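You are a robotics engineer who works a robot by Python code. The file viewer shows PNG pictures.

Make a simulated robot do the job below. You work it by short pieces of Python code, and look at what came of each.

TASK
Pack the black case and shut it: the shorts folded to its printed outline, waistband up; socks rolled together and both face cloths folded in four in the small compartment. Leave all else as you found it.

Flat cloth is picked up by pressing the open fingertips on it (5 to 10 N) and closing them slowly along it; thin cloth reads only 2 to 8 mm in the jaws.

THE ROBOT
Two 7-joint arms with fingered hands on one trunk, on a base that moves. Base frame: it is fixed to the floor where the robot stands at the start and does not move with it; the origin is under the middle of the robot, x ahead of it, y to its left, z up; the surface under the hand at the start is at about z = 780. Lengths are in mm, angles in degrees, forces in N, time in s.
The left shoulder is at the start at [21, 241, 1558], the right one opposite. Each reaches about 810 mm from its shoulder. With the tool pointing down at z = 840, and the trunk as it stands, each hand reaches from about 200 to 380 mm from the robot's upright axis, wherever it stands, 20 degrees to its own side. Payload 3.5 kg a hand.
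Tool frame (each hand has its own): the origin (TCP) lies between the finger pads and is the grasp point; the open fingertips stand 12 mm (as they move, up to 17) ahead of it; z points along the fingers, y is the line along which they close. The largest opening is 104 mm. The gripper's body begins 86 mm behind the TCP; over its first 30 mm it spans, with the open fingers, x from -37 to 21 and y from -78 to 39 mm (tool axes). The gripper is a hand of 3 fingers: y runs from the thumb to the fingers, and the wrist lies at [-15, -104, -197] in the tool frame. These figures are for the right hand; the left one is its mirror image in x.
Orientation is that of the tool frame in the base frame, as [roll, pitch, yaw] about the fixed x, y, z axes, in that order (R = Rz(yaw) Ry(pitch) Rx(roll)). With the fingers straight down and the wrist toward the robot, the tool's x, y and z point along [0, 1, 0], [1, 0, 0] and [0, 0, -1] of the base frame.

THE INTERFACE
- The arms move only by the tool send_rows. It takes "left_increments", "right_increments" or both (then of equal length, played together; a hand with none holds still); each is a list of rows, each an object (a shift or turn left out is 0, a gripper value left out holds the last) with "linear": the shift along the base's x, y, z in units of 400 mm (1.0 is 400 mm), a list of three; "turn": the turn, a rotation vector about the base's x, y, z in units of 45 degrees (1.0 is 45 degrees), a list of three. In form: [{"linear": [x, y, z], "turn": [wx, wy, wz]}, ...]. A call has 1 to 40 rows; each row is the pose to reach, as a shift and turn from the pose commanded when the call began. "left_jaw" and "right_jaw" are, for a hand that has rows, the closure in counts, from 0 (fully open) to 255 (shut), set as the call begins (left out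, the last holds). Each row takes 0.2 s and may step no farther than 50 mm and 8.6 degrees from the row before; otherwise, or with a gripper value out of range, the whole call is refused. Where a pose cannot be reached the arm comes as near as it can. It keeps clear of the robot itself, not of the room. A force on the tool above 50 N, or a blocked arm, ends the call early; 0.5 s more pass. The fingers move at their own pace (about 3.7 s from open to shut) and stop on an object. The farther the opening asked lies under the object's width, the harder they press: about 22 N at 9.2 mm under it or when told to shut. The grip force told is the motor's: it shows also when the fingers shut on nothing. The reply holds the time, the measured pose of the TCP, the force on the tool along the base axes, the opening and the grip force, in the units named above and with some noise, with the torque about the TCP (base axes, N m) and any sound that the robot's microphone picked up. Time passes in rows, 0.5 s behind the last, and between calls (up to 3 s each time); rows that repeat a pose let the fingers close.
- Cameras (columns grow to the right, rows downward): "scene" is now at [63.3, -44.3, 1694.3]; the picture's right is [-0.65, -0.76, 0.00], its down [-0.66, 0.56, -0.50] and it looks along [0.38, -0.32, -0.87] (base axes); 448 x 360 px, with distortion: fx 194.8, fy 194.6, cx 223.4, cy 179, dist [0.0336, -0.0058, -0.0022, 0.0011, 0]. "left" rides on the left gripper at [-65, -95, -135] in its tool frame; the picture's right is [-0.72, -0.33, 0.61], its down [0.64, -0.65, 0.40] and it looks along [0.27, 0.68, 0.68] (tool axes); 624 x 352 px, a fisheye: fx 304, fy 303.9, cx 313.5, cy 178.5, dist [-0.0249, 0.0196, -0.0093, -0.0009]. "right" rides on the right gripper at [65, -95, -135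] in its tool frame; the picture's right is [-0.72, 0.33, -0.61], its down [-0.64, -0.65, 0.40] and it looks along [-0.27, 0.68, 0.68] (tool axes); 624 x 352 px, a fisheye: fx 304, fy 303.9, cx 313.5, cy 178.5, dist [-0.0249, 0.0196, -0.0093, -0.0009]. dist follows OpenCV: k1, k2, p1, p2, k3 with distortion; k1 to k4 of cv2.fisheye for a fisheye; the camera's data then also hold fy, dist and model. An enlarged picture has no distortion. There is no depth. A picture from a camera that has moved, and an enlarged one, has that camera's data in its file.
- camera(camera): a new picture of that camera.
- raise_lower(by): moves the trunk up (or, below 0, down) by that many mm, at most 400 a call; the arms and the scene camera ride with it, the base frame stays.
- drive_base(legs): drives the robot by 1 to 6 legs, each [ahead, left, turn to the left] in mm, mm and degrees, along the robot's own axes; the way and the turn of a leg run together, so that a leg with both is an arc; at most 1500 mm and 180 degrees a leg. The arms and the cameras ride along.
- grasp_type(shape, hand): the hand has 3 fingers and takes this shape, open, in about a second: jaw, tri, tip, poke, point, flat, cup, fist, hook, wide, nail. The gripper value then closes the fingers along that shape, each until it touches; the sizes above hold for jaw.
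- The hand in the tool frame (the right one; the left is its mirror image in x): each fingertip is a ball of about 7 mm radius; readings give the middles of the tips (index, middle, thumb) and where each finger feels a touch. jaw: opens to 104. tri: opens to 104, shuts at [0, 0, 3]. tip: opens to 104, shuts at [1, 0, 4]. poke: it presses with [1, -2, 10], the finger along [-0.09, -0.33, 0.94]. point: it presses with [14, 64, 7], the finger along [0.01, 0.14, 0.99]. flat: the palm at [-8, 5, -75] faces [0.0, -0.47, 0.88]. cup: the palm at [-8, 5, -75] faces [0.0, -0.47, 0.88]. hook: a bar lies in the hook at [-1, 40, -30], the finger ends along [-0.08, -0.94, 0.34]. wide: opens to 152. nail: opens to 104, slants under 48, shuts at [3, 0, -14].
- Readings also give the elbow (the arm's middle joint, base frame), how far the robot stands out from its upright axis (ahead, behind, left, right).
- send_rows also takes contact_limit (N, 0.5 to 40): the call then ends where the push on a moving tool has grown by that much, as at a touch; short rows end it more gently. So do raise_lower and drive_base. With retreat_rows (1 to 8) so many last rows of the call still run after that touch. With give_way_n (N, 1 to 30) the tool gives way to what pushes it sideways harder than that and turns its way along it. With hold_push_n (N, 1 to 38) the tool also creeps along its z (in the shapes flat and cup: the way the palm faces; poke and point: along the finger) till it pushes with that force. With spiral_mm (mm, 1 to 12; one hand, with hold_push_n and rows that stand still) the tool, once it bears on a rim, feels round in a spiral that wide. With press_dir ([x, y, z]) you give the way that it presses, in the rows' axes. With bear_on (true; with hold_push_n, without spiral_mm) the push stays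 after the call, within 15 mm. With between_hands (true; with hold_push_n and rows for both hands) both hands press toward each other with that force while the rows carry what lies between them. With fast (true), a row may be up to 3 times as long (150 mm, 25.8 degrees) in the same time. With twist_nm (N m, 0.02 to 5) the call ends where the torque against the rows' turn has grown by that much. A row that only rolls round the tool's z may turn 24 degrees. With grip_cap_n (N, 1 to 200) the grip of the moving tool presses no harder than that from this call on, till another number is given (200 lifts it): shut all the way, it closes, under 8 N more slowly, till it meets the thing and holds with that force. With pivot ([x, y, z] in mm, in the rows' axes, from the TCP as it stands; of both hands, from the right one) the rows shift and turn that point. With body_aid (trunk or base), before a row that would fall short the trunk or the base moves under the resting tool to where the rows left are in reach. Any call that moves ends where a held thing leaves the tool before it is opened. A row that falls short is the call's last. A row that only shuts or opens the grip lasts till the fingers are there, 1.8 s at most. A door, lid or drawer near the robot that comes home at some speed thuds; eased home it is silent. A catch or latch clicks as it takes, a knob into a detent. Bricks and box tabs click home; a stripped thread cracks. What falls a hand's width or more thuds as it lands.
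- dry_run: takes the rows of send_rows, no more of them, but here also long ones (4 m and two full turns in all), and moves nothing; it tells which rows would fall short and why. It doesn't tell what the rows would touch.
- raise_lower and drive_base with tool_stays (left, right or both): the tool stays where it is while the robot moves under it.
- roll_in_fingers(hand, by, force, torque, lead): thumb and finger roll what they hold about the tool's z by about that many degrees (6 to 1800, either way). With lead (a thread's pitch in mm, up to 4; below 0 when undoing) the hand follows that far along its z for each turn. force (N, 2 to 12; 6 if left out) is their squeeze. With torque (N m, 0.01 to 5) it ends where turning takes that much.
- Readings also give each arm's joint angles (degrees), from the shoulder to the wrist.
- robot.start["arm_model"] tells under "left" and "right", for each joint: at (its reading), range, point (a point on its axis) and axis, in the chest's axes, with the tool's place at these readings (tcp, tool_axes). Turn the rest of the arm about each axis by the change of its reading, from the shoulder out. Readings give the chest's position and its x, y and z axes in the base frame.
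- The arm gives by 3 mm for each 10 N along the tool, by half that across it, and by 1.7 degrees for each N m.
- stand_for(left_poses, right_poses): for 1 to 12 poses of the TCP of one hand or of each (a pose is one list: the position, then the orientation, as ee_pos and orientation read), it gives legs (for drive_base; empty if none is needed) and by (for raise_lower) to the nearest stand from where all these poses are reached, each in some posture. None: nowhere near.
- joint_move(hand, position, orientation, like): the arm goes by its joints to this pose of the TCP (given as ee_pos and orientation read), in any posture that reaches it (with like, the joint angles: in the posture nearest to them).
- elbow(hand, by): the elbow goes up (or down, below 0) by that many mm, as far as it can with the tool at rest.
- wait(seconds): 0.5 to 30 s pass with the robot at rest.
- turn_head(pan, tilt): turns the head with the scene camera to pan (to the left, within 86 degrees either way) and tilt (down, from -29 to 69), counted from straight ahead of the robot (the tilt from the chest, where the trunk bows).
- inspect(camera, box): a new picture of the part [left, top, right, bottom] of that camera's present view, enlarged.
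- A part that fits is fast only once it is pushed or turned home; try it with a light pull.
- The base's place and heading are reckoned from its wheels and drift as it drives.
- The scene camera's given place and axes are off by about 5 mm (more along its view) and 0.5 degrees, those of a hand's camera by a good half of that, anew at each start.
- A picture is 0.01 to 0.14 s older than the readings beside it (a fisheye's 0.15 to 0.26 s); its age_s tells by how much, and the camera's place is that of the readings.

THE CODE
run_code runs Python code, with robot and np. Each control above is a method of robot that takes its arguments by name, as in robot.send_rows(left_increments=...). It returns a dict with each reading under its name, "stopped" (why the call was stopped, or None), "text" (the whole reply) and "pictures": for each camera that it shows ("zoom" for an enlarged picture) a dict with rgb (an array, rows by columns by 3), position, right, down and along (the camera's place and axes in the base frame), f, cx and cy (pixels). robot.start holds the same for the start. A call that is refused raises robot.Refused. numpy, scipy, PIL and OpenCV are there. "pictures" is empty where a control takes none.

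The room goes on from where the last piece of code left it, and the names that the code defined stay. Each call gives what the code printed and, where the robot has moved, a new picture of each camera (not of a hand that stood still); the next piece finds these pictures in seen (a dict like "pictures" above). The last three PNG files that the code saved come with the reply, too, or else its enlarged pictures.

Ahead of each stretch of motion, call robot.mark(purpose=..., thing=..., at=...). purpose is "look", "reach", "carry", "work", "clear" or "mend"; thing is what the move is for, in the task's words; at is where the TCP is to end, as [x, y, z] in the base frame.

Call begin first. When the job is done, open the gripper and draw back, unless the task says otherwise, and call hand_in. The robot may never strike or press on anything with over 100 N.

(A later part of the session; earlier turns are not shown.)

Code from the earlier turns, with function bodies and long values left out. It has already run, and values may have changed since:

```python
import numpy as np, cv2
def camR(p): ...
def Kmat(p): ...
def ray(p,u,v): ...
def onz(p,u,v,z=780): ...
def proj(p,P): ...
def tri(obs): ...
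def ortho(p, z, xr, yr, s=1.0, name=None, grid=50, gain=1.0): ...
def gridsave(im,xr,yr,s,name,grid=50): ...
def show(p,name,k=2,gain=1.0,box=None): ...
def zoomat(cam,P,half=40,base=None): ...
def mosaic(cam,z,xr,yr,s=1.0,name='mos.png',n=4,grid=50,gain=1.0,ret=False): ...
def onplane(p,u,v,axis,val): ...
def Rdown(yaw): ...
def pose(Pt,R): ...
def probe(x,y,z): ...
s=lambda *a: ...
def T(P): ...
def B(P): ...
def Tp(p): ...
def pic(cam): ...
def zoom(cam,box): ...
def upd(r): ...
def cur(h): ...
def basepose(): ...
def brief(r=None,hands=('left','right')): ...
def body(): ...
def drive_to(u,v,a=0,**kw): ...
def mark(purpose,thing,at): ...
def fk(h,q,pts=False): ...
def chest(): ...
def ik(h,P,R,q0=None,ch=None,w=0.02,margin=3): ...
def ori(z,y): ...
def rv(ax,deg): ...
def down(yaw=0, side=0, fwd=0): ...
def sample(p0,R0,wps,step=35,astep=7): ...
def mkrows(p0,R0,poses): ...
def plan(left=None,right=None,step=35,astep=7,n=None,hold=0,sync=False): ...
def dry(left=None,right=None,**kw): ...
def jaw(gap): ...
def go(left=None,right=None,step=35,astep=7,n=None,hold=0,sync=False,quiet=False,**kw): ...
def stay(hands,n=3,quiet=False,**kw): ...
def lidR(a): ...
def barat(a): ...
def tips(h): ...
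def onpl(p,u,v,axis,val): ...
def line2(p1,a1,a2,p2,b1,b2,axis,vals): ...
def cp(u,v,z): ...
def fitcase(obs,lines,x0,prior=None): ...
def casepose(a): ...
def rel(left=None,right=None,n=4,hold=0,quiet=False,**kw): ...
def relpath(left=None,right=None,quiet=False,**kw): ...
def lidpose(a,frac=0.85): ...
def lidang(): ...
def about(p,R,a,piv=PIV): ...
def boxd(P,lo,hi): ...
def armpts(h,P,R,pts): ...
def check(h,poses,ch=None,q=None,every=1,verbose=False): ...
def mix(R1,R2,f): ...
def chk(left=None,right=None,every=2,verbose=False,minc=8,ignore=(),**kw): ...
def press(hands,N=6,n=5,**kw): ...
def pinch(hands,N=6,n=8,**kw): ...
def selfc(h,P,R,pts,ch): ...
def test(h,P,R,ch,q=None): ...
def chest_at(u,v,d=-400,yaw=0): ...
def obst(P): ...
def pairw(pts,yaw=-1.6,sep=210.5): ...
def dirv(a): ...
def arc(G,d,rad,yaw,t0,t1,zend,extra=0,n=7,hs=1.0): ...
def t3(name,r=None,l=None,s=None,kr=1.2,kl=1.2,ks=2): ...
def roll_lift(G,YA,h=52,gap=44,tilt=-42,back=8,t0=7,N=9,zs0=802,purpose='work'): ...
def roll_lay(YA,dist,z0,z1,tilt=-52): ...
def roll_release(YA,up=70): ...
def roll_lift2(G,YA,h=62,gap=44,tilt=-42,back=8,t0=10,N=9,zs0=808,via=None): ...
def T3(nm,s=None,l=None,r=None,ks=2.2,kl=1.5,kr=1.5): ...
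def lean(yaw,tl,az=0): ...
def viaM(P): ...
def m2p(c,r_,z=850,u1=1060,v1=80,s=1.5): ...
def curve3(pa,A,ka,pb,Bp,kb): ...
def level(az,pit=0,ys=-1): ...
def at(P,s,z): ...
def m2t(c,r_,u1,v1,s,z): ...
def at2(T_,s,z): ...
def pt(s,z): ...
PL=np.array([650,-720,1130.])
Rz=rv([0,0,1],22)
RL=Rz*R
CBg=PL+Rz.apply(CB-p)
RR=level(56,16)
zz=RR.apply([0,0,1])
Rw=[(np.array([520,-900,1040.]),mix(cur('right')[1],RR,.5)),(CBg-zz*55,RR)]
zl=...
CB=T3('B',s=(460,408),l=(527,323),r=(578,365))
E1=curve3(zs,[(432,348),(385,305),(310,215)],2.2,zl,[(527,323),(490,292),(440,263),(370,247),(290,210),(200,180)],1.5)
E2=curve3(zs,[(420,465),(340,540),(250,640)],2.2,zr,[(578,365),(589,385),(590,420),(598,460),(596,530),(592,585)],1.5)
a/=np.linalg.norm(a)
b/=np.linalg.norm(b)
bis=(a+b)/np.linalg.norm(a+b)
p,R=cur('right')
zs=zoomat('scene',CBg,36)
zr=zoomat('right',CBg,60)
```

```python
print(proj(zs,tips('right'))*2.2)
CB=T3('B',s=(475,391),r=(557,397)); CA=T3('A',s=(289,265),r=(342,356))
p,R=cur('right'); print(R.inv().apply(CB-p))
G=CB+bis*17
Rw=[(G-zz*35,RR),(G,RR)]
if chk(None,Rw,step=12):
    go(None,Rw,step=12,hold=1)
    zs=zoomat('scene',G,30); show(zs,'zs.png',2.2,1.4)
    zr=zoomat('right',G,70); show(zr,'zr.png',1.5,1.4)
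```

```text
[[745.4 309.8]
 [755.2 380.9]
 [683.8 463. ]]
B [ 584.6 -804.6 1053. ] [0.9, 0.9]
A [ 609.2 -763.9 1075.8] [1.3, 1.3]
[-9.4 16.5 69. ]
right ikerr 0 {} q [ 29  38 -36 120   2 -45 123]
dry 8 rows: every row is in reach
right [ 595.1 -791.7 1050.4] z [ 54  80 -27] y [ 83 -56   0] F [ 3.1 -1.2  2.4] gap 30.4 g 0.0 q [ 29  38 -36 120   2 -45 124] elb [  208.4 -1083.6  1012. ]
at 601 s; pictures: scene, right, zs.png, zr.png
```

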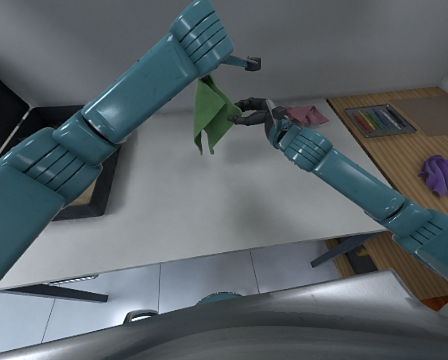

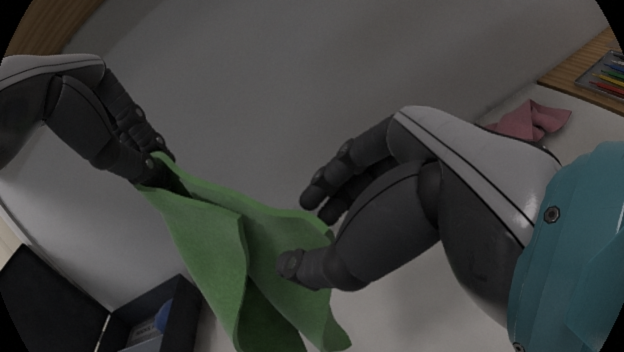

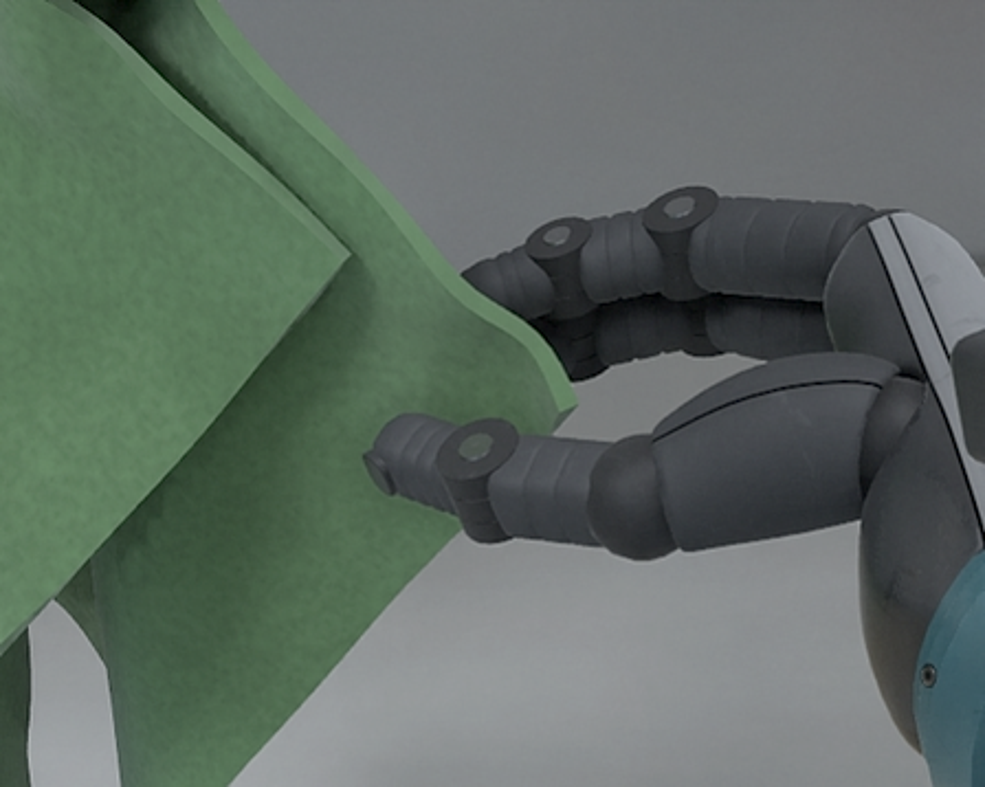

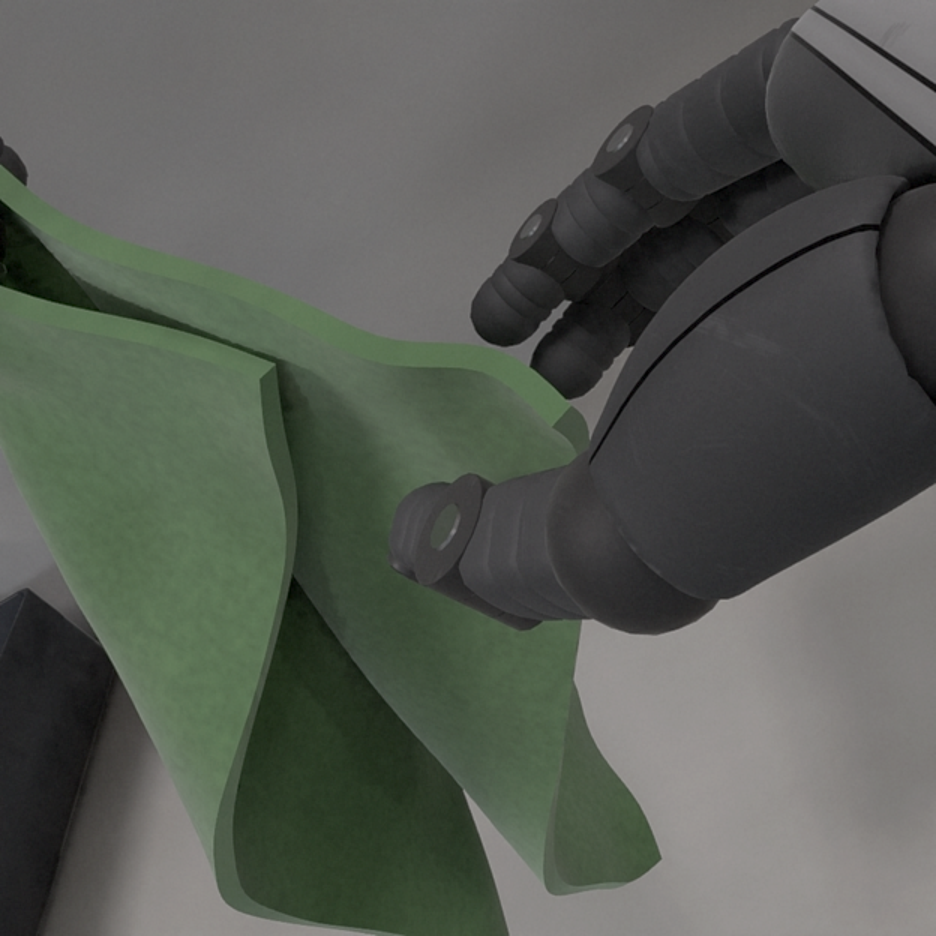

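```python
stay('right',7,right_jaw=255)
PL2=np.array([585,-650,1035.]); RL2=ori([0.22,-0.88,-0.42],[1,0.25,0])
PR2=np.array([590,-700,1137.]); RR2=down(8,12,14)
pL,RL=cur('left'); pR,RR=cur('right')
mark('mend','green face cloth',PR2)
Lw=[(np.array([620,-680,1090.]),mix(RL,RL2,.5)),(PL2,RL2)]; Rw=[(np.array([590,-785,1105.]),mix(RR,RR2,.5)),(PR2,RR2)]
rows,PP=plan(Lw,Rw,step=20,astep=6,sync=True); print([round(np.linalg.norm(a[0]-b[0])) for a,b in zip(PP['left'],PP['right'])])
if chk(Lw,Rw,step=20,astep=6,sync=True):
    go(Lw,Rw,step=20,astep=6,sync=True,hold=3)
    zs=zoomat('scene',PL2+[0,-20,-40],55); show(zs,'zs.png',2.2,1.4)
    zl=pic('left'); show(zl,'zl.png',1.6,1.4)
    zr=pic('right'); show(zr,'zr.png',1.6,1.4)
```

```text
right [ 595.1 -791.9 1050.4] z [ 54  80 -27] y [ 83 -56   0] F [ 3.2 -1.2  2.5] gap 0.0 g 21.6 q [ 29  38 -36 120   2 -45 124] elb [  208.4 -1083.6  1012. ]
[112, 107, 103, 103, 105, 110, 103, 99, 98, 100, 106, 114]
left ikerr 0 {} q [ 32  19 -31 111  28 -51  80]
right ikerr 0 {} q [ 83  25 -61 108  41 -85  68]
dry 12 rows: every row is in reach
left [ 585.3 -650.3 1035.2] z [ 22 -88 -42] y [97 25 -1] F [-1.1  1.3  2.5] gap 0.0 g 20.4 q [ 34  22 -34 111  27 -50  85] elb [ 247.  -330.1  989. ]
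right [ 590.1 -700.  1137.2] z [ 21  24 -95] y [97  9 23] F [ 0.6 -0.6  0.1] gap 0.0 g 22.2 q [ 84  25 -63 108  42 -85  69] elb [  372.4 -1015.2  1184. ]
at 608 s; pictures: scene, right, left, zs.png, zl.png, zr.png
```

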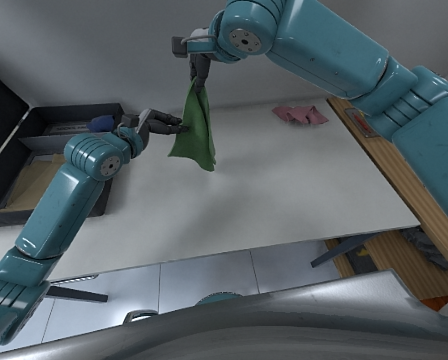

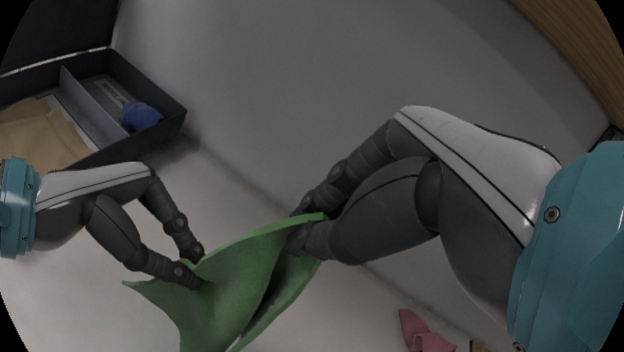

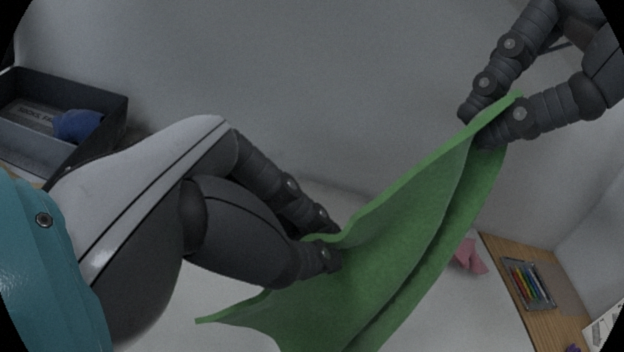

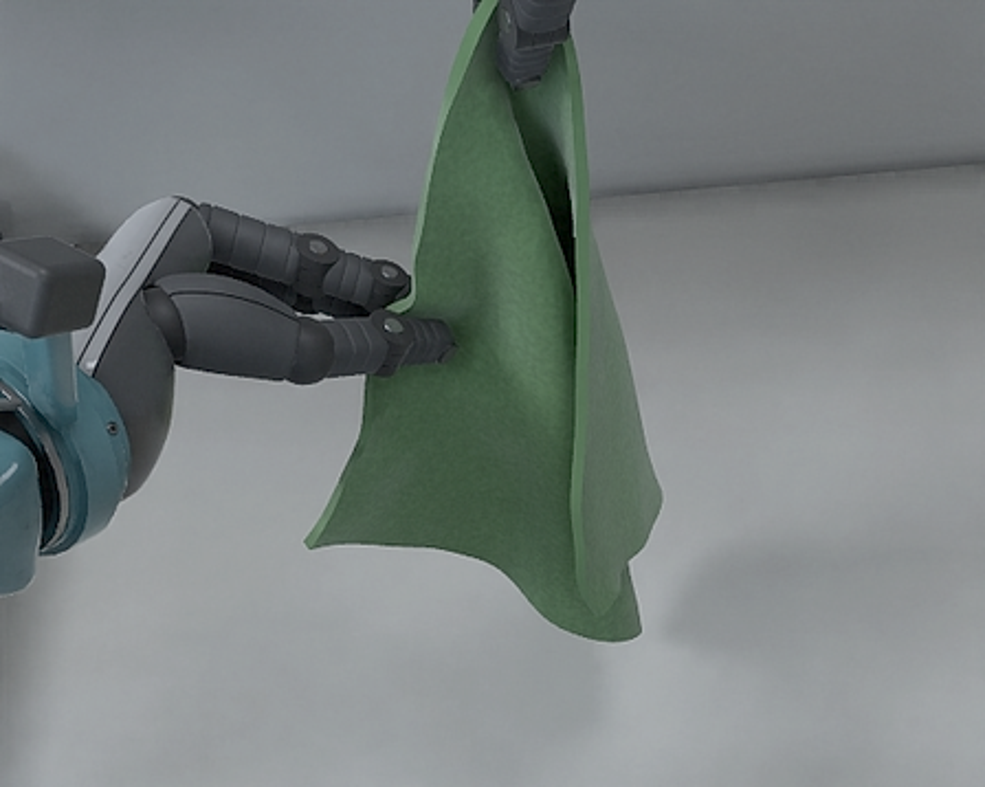

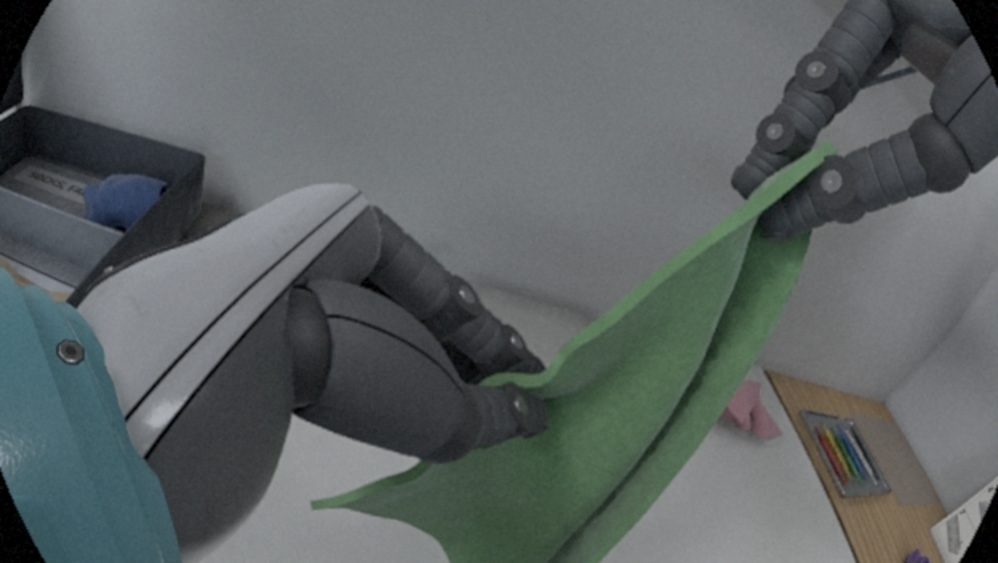

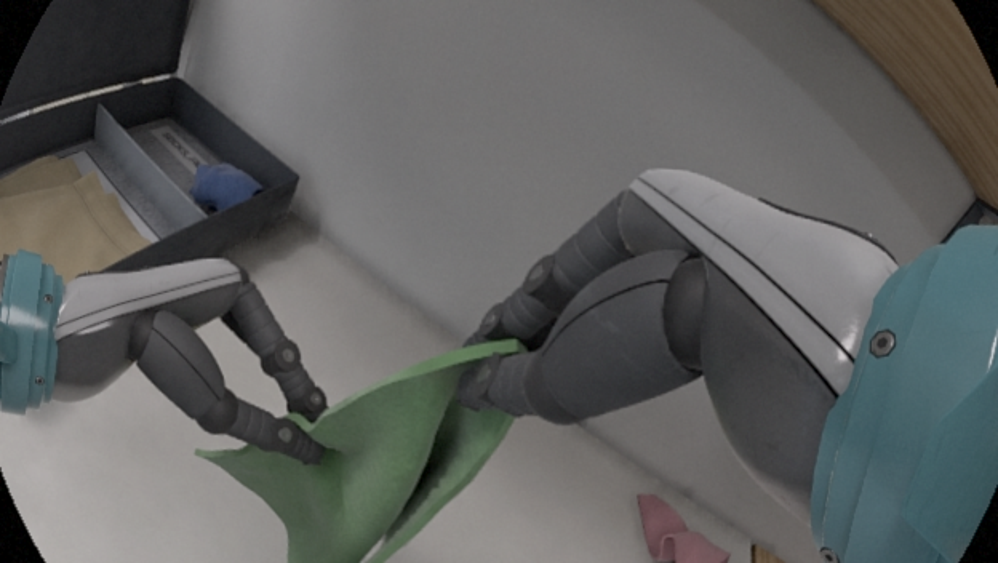

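```python
CA=T3('A',s=(310,543),l=(315,505),r=(197,452),kl=1.6,kr=1.6)
E=curve3(zs,[(340,480),(362,420)],2.2,zr,[(197,452),(245,448),(290,420)],1.6)
E2=curve3(zs,[(370,546),(440,548),(500,570)],2.2,zr,[(197,452),(240,482),(275,510),(288,535),(288,563)],1.6)
pL,RL=cur('left'); print(RL.inv().apply(CA-pL))
```

```text
A [ 570.4 -590.1  941.7] [1.9, 2.2, 1.9]
  (340, 480) -> [216. 450.] [ 570.7 -607.2  973.8] 0.0
  (362, 420) -> [233. 449.] [ 564.4 -622.4 1008.9] 0.0
  (370, 546) -> [226. 472.] [ 582.4 -609.2  921.6] 0.1
  (440, 548) -> [258. 497.] [ 588.3 -636.8  908.3] 0.2
  (500, 570) -> [282. 523.] [ 590.1 -660.5  886.7] 0.2
[110.9   1.1 -16.9]
at 608 s; pictures: none, as the robot has not moved
```

```python
RL3=ori([0.22,-0.95,-0.22],[1,0.23,0]); PL3=np.array([590,-678,1027.])
go([(PL3,RL3)],None,step=8,astep=3,quiet=True)
stay('left',5,left_jaw=jaw(20))
zs=zoomat('scene',PL3+[0,0,-60],45); show(zs,'zs.png',2.2,1.4)
zl=pic('left'); show(zl,'zl.png',1.6,1.4)
zr=pic('right'); show(zr,'zr.png',1.6,1.4)
```

```text
left [ 589.7 -678.  1027.1] z [ 22 -95 -22] y [97 23  0] F [-2.5  1.3  3. ] gap 20.5 g 0.1 q [ 29  18 -34 105  28 -33  83] elb [ 229.4 -352.4  971. ]
at 615 s; pictures: scene, left, zs.png, zl.png, zr.png
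```

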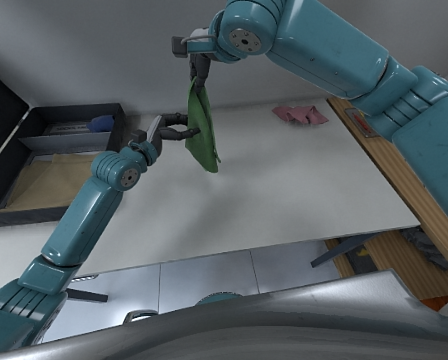

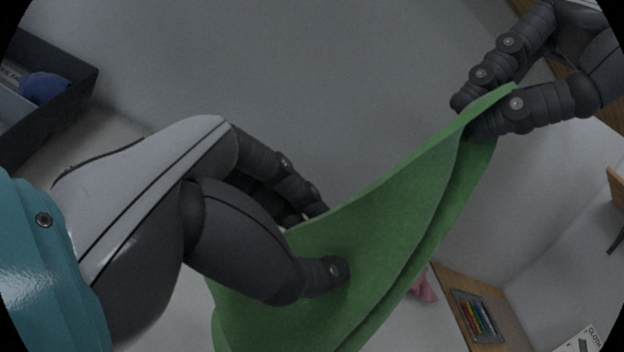

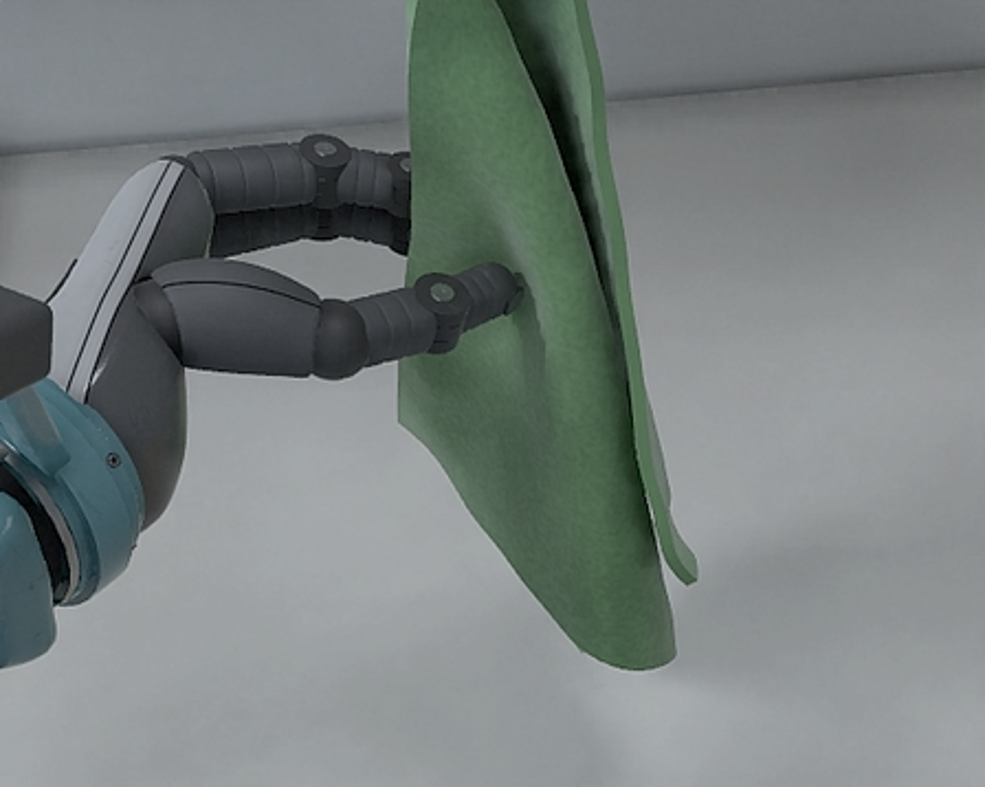

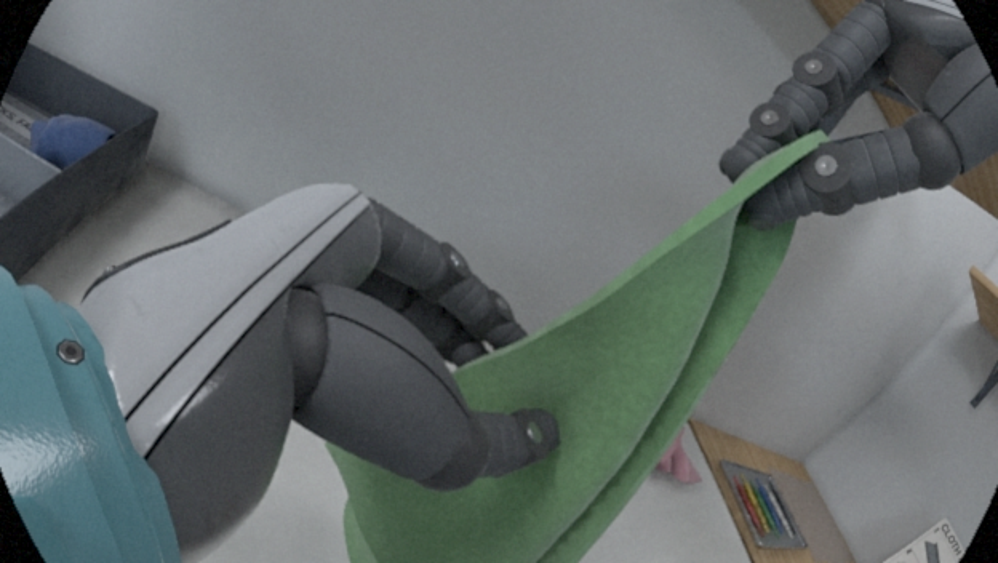

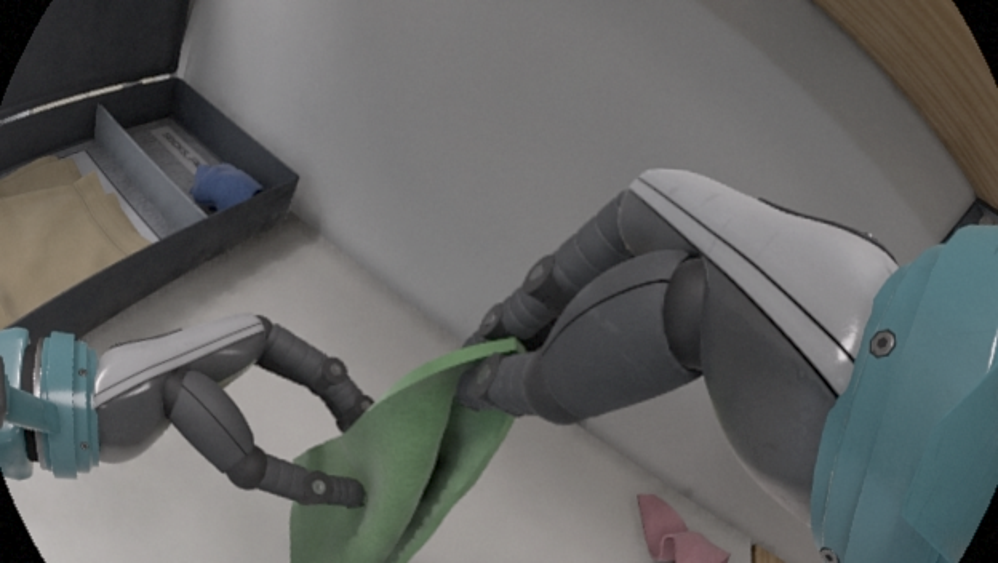

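```python
zs=zoomat('scene',PL3+[0,0,-60],45); show(zs,'zs.png',2.2,1.4)
zr=zoomat('right',PL3+[10,20,-60],60); show(zr,'zr.png',1.5,1.4)
```

```text
at 617 s; pictures: zs.png, zr.png
```

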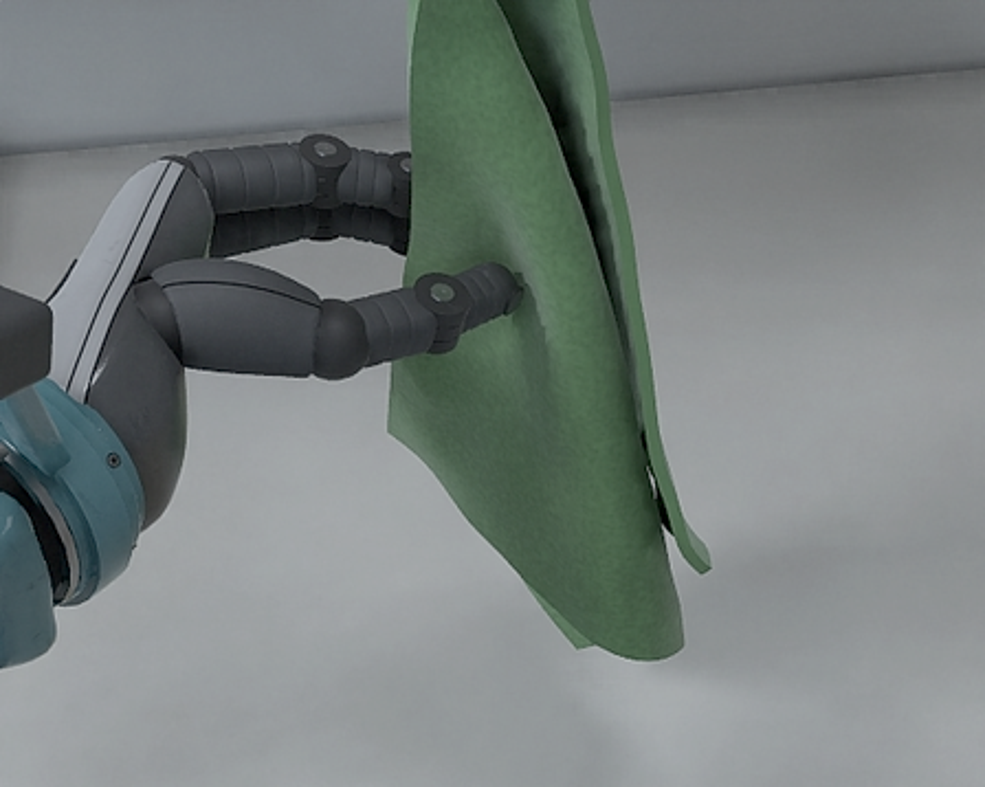

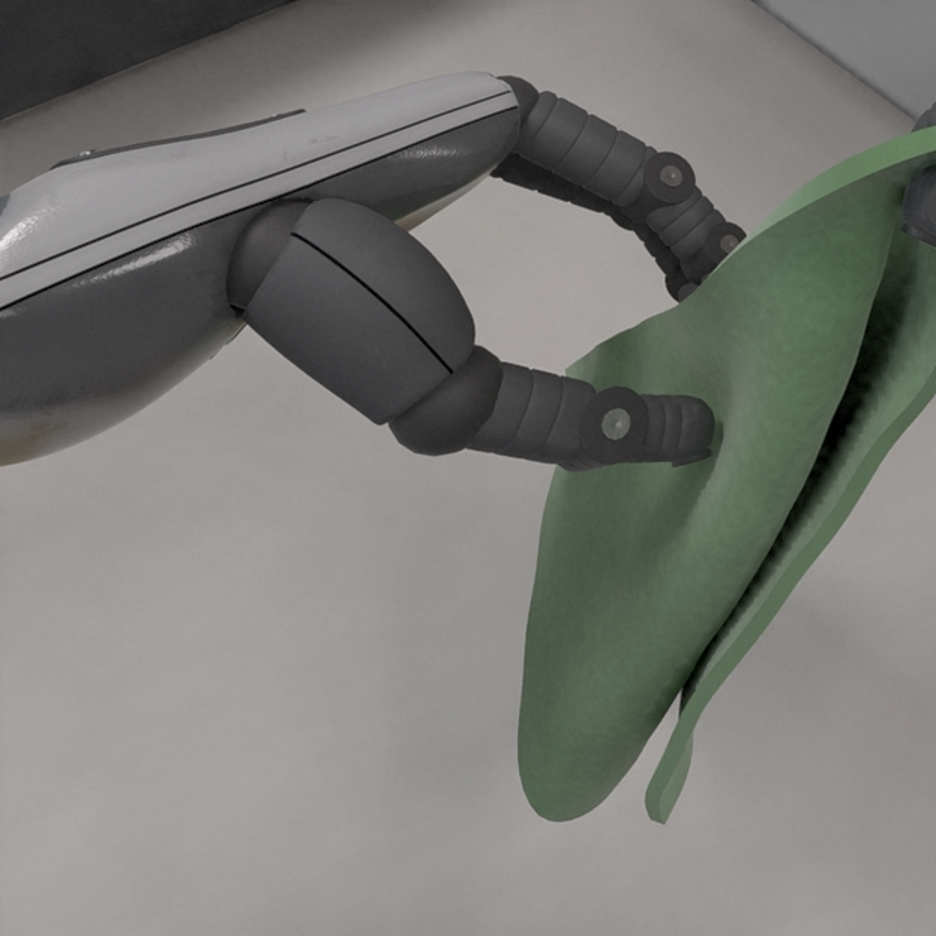

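```python
CA=T3('A',s=(389+12,432),r=(567,372))
pL,RL=cur('left'); print(RL.inv().apply(CA-pL))
S=onz(zs,(470+12)/2.2,520/2.2,CA[2]-25); print(S)
RL4=ori([0.02,-0.98,-0.15],[1,0.02,0])
G=CA+np.array([-12,-12,16])
Lw=[(G,RL4)]
if 900<CA[2]<960 and chk(Lw,None,step=10):
    go(Lw,None,step=10,hold=2)
    zs=zoomat('scene',G,36); show(zs,'zs.png',2.2,1.4)
    zl=zoomat('left',G,90); show(zl,'zl.png',1.5,1.4)
    zr=zoomat('right',G,45); show(zr,'zr.png',1.5,1.4)
```

```text
A [ 626.3 -642.4  918.9] [0.5, 0.5]
[111.5  43.4  -1.9]
[ 601.3 -666.2  893.9]
left ikerr 0 {} q [ 33  16 -32  73 103 -28   6]
dry 10 rows: every row is in reach
left [ 614.4 -654.3  935.2] z [  2 -99 -15] y [100   2   0] F [-3.1  0.4  2.3] gap 20.5 g 0.0 q [ 66  31 -97  73  60  22  93] elb [ 326.6 -296.9 1090. ]
at 621 s; pictures: scene, left, zs.png, zl.png, zr.png
```

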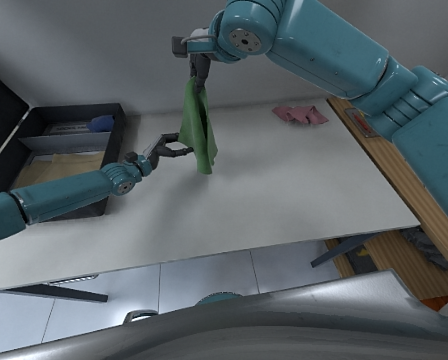

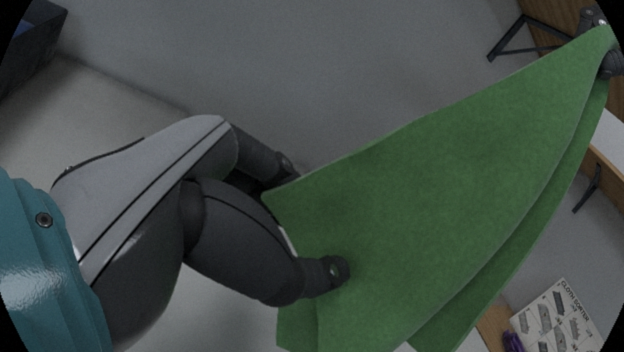

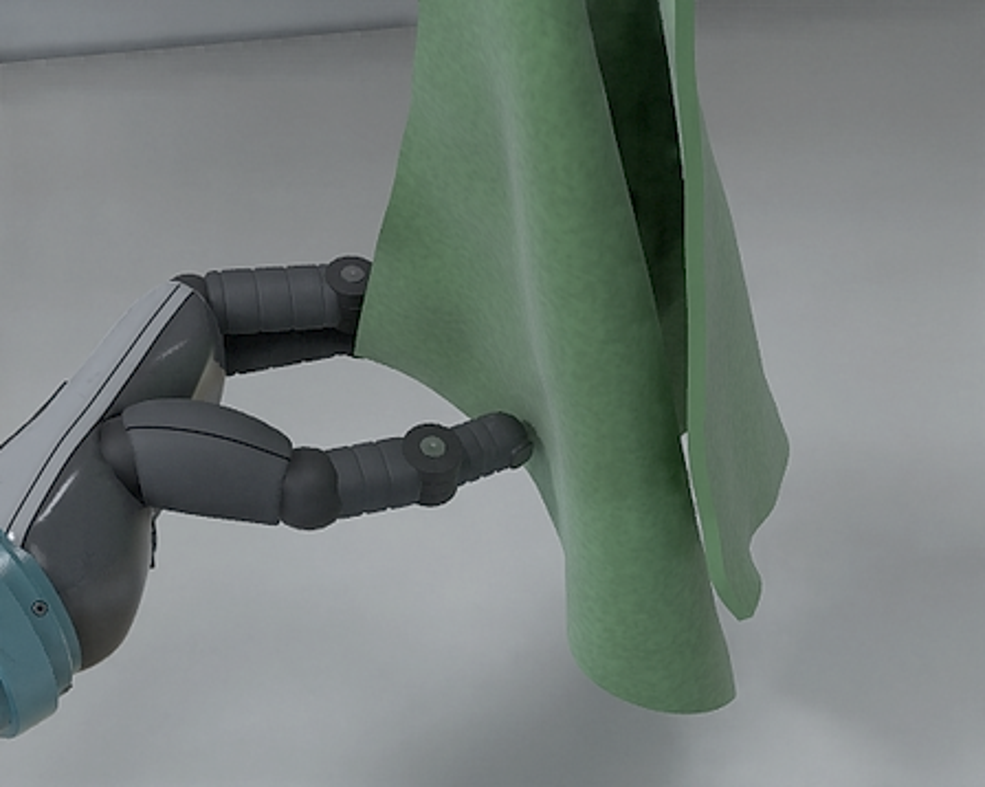

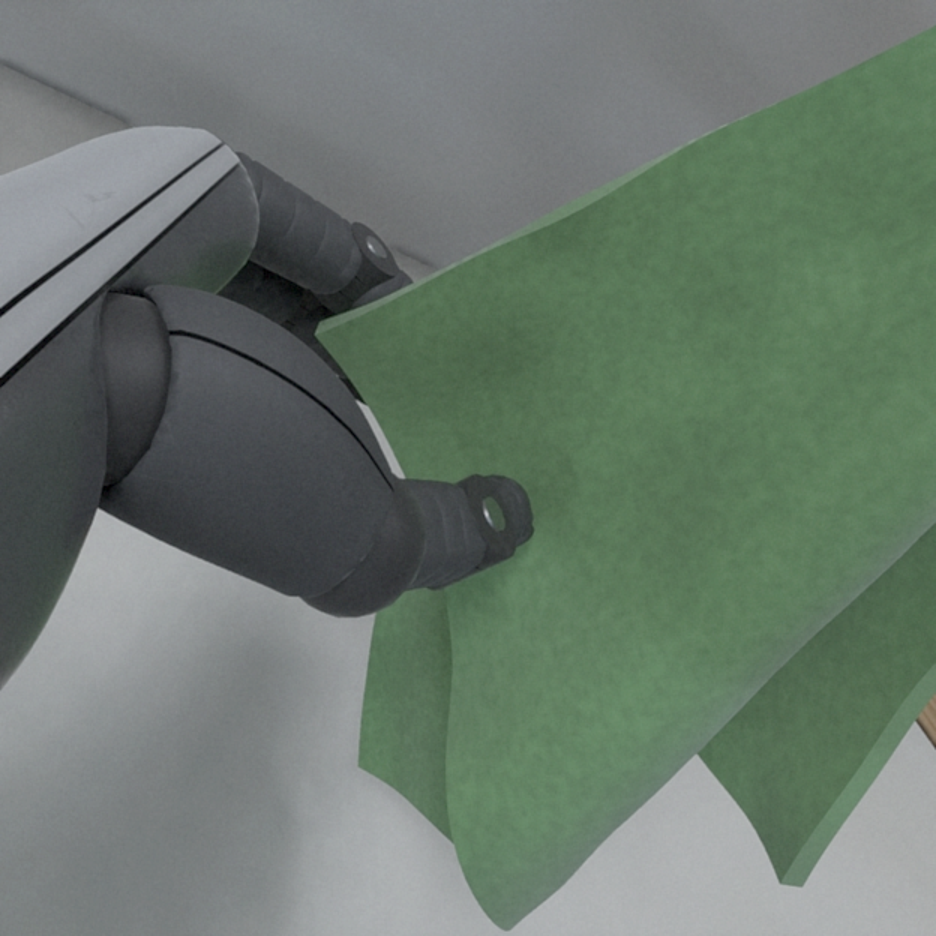

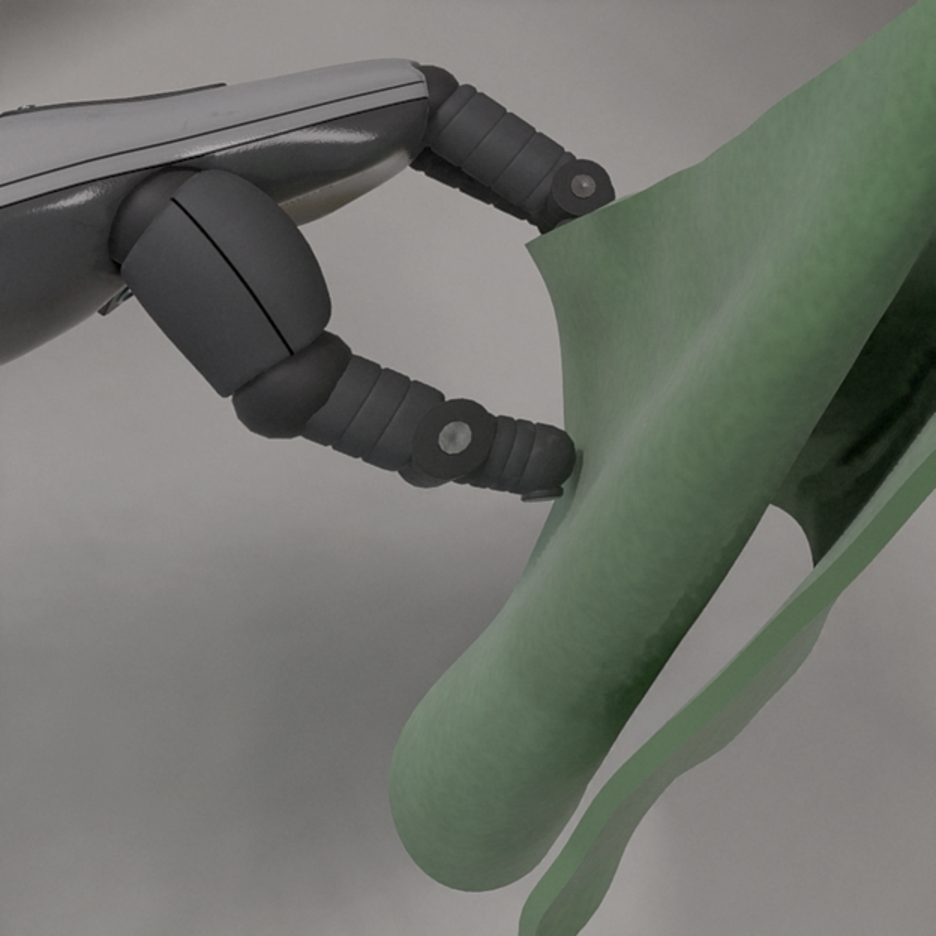

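```python
print(cur('left')[0], cur('right')[0], basepose())
A=T3('A',s=(356,355),l=(318,330),r=(527,243))
print(tips('left'))
import inspect as _i
```

```text
[ 614.4 -654.3  935.2] [ 590.1 -700.2 1137.3] [  33.4 -669.9    0. ]
A [ 640.7 -619.3  932.8] [3.6, 3.1, 3.7]
[[ 631.5 -659.4  940.1]
 [ 632.  -656.7  923.7]
 [ 596.3 -658.2  934. ]]
at 621 s; pictures: none, as the robot has not moved
```

```python
ps=pic('scene'); show(ps,'s.png',2)
zl=pic('left'); show(zl,'l.png',1.5)
zr=pic('right'); show(zr,'r.png',1.5)
print(cur('left')[1].as_matrix().round(2))
for p in (zl,zr,ps):
    print([np.round(proj(p,t),0) for t in tips('left')], proj(p,A))
```

```text
[[-0.   1.   0. ]
 [ 0.1  0.  -1. ]
 [-1.   0.  -0.1]]
[array([[323., 212.]]), array([[303., 228.]]), array([[336., 264.]])] [[259.6 191.6]]
[array([[202., 287.]]), array([[197., 291.]]), array([[184., 310.]])] [[177.3 263.7]]
[array([[191., 140.]]), array([[191., 144.]]), array([[192., 149.]])] [[178.6 141.1]]
at 624 s; pictures: s.png, l.png, r.png
```

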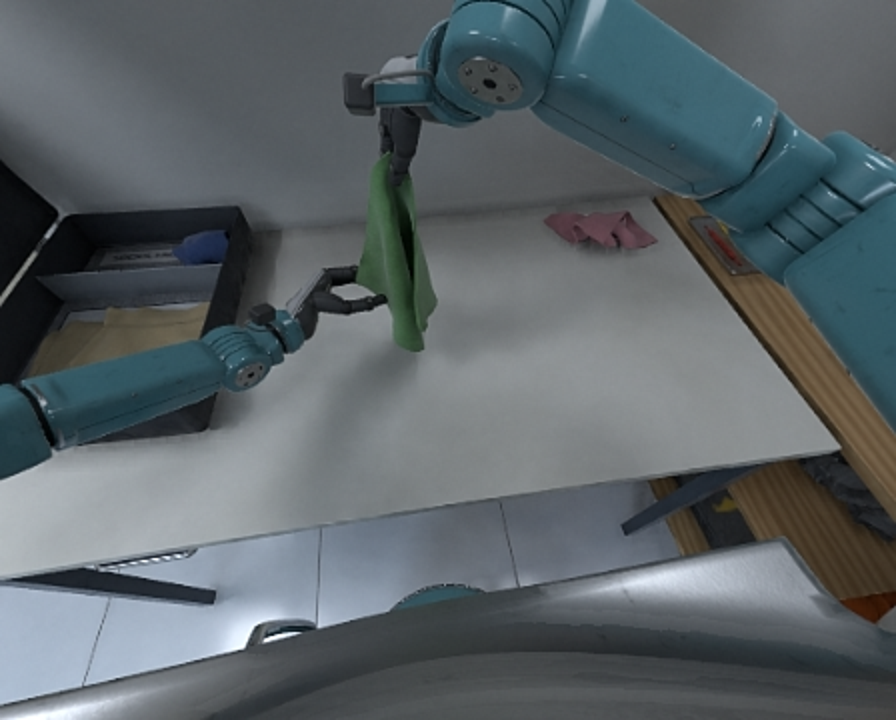

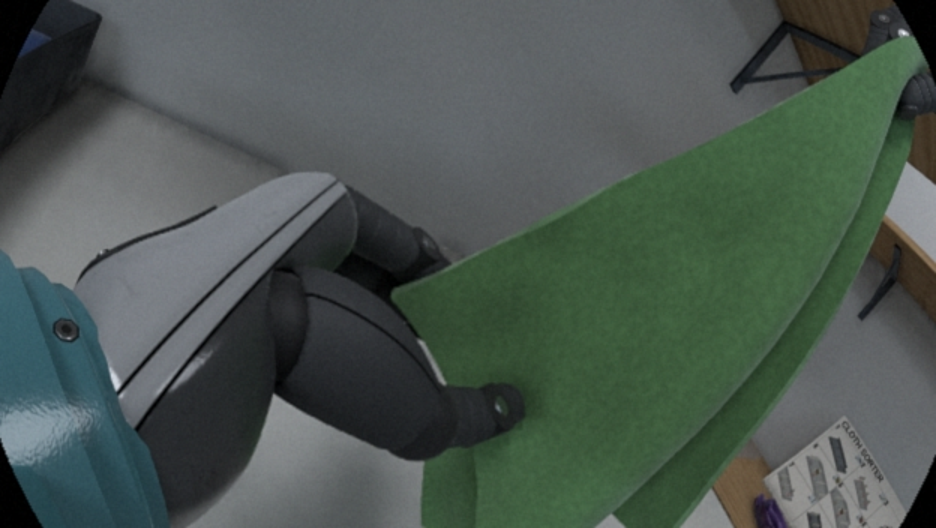

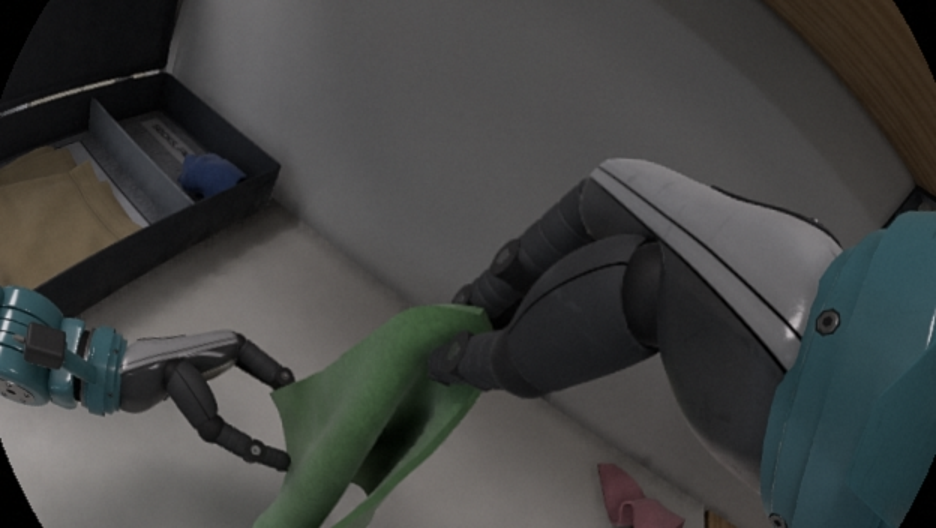

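```python
zs=ps
A=T3('A',s=(357,280),l=(392,295),r=(272,391),ks=2)
A2=T3('A',l=(392,295),r=(272,391),ks=2)
p,R=cur('left')
print('A in tool',R.inv().apply(A2-p))
z1=zoomat('right',p,50); show(z1,'zr.png',1.5)
z2=zoomat('scene',p,40); show(z2,'zs.png',1.5)
```

```text
A [ 644.7 -621.   932. ] [2.2, 4.7, 3.0]
A [ 645.5 -622.2  930.1] [3.7, 3.7]
A in tool [  9.8  31.5 -30.5]
at 624 s; pictures: zr.png, zs.png
```

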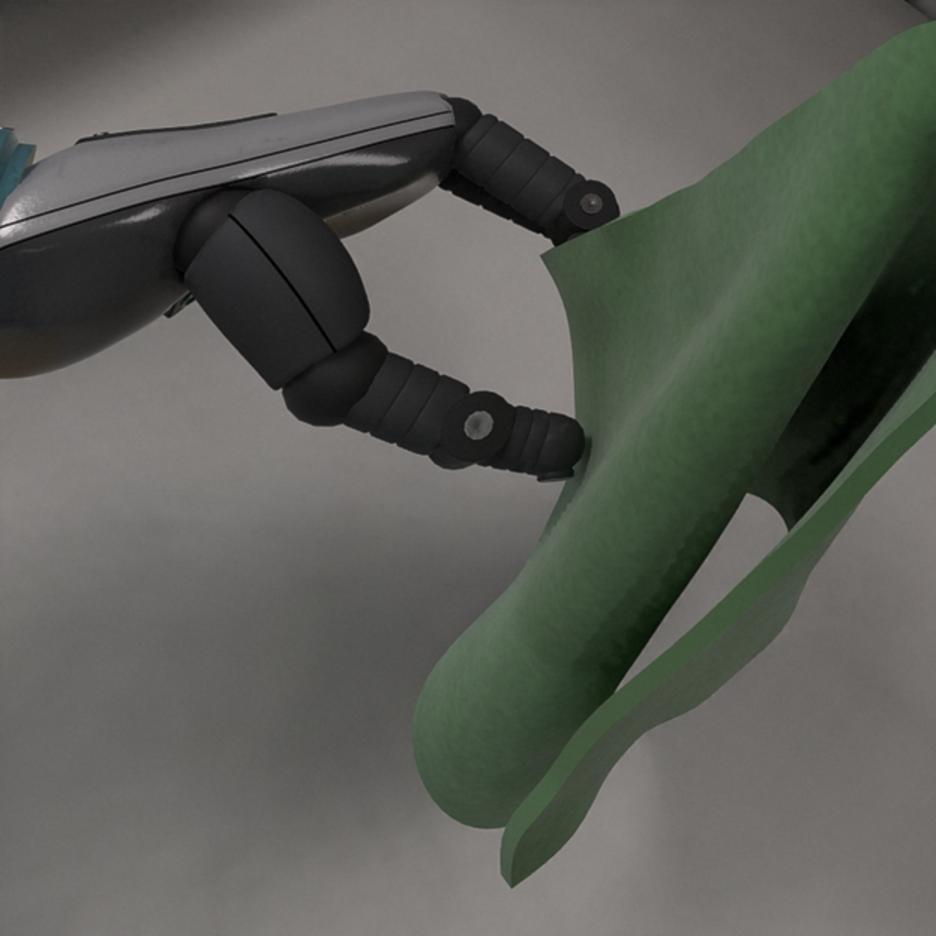

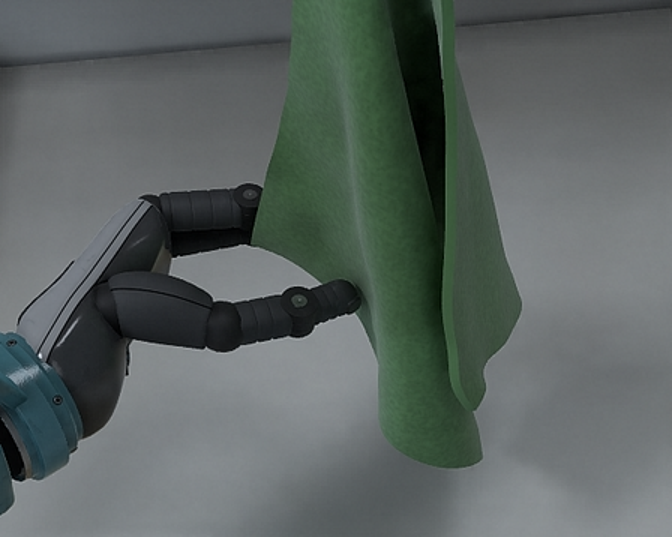

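```python
p,R=cur('left')
P=np.array([626,-639,936.])
mark('reach','green face cloth corner',P)
r=go([(P,R)],None,step=8,hold=2,left_jaw=jaw(14))
zl=pic('left'); show(zl,'l.png',1.5)
zr=zoomat('right',P,50); show(zr,'zr.png',1.5)
zs=zoomat('scene',P,40); show(zs,'zs.png',1.5)
```

```text
left [ 626.1 -639.8  936.1] z [  2 -99 -15] y [100   2   0] F [-2.8  0.8  2.3] gap 11.8 g 2.3 q [  69   31 -100   69   58   24   99] elb [ 331.7 -296.8 1099. ]
at 627 s; pictures: scene, left, l.png, zr.png, zs.png
```

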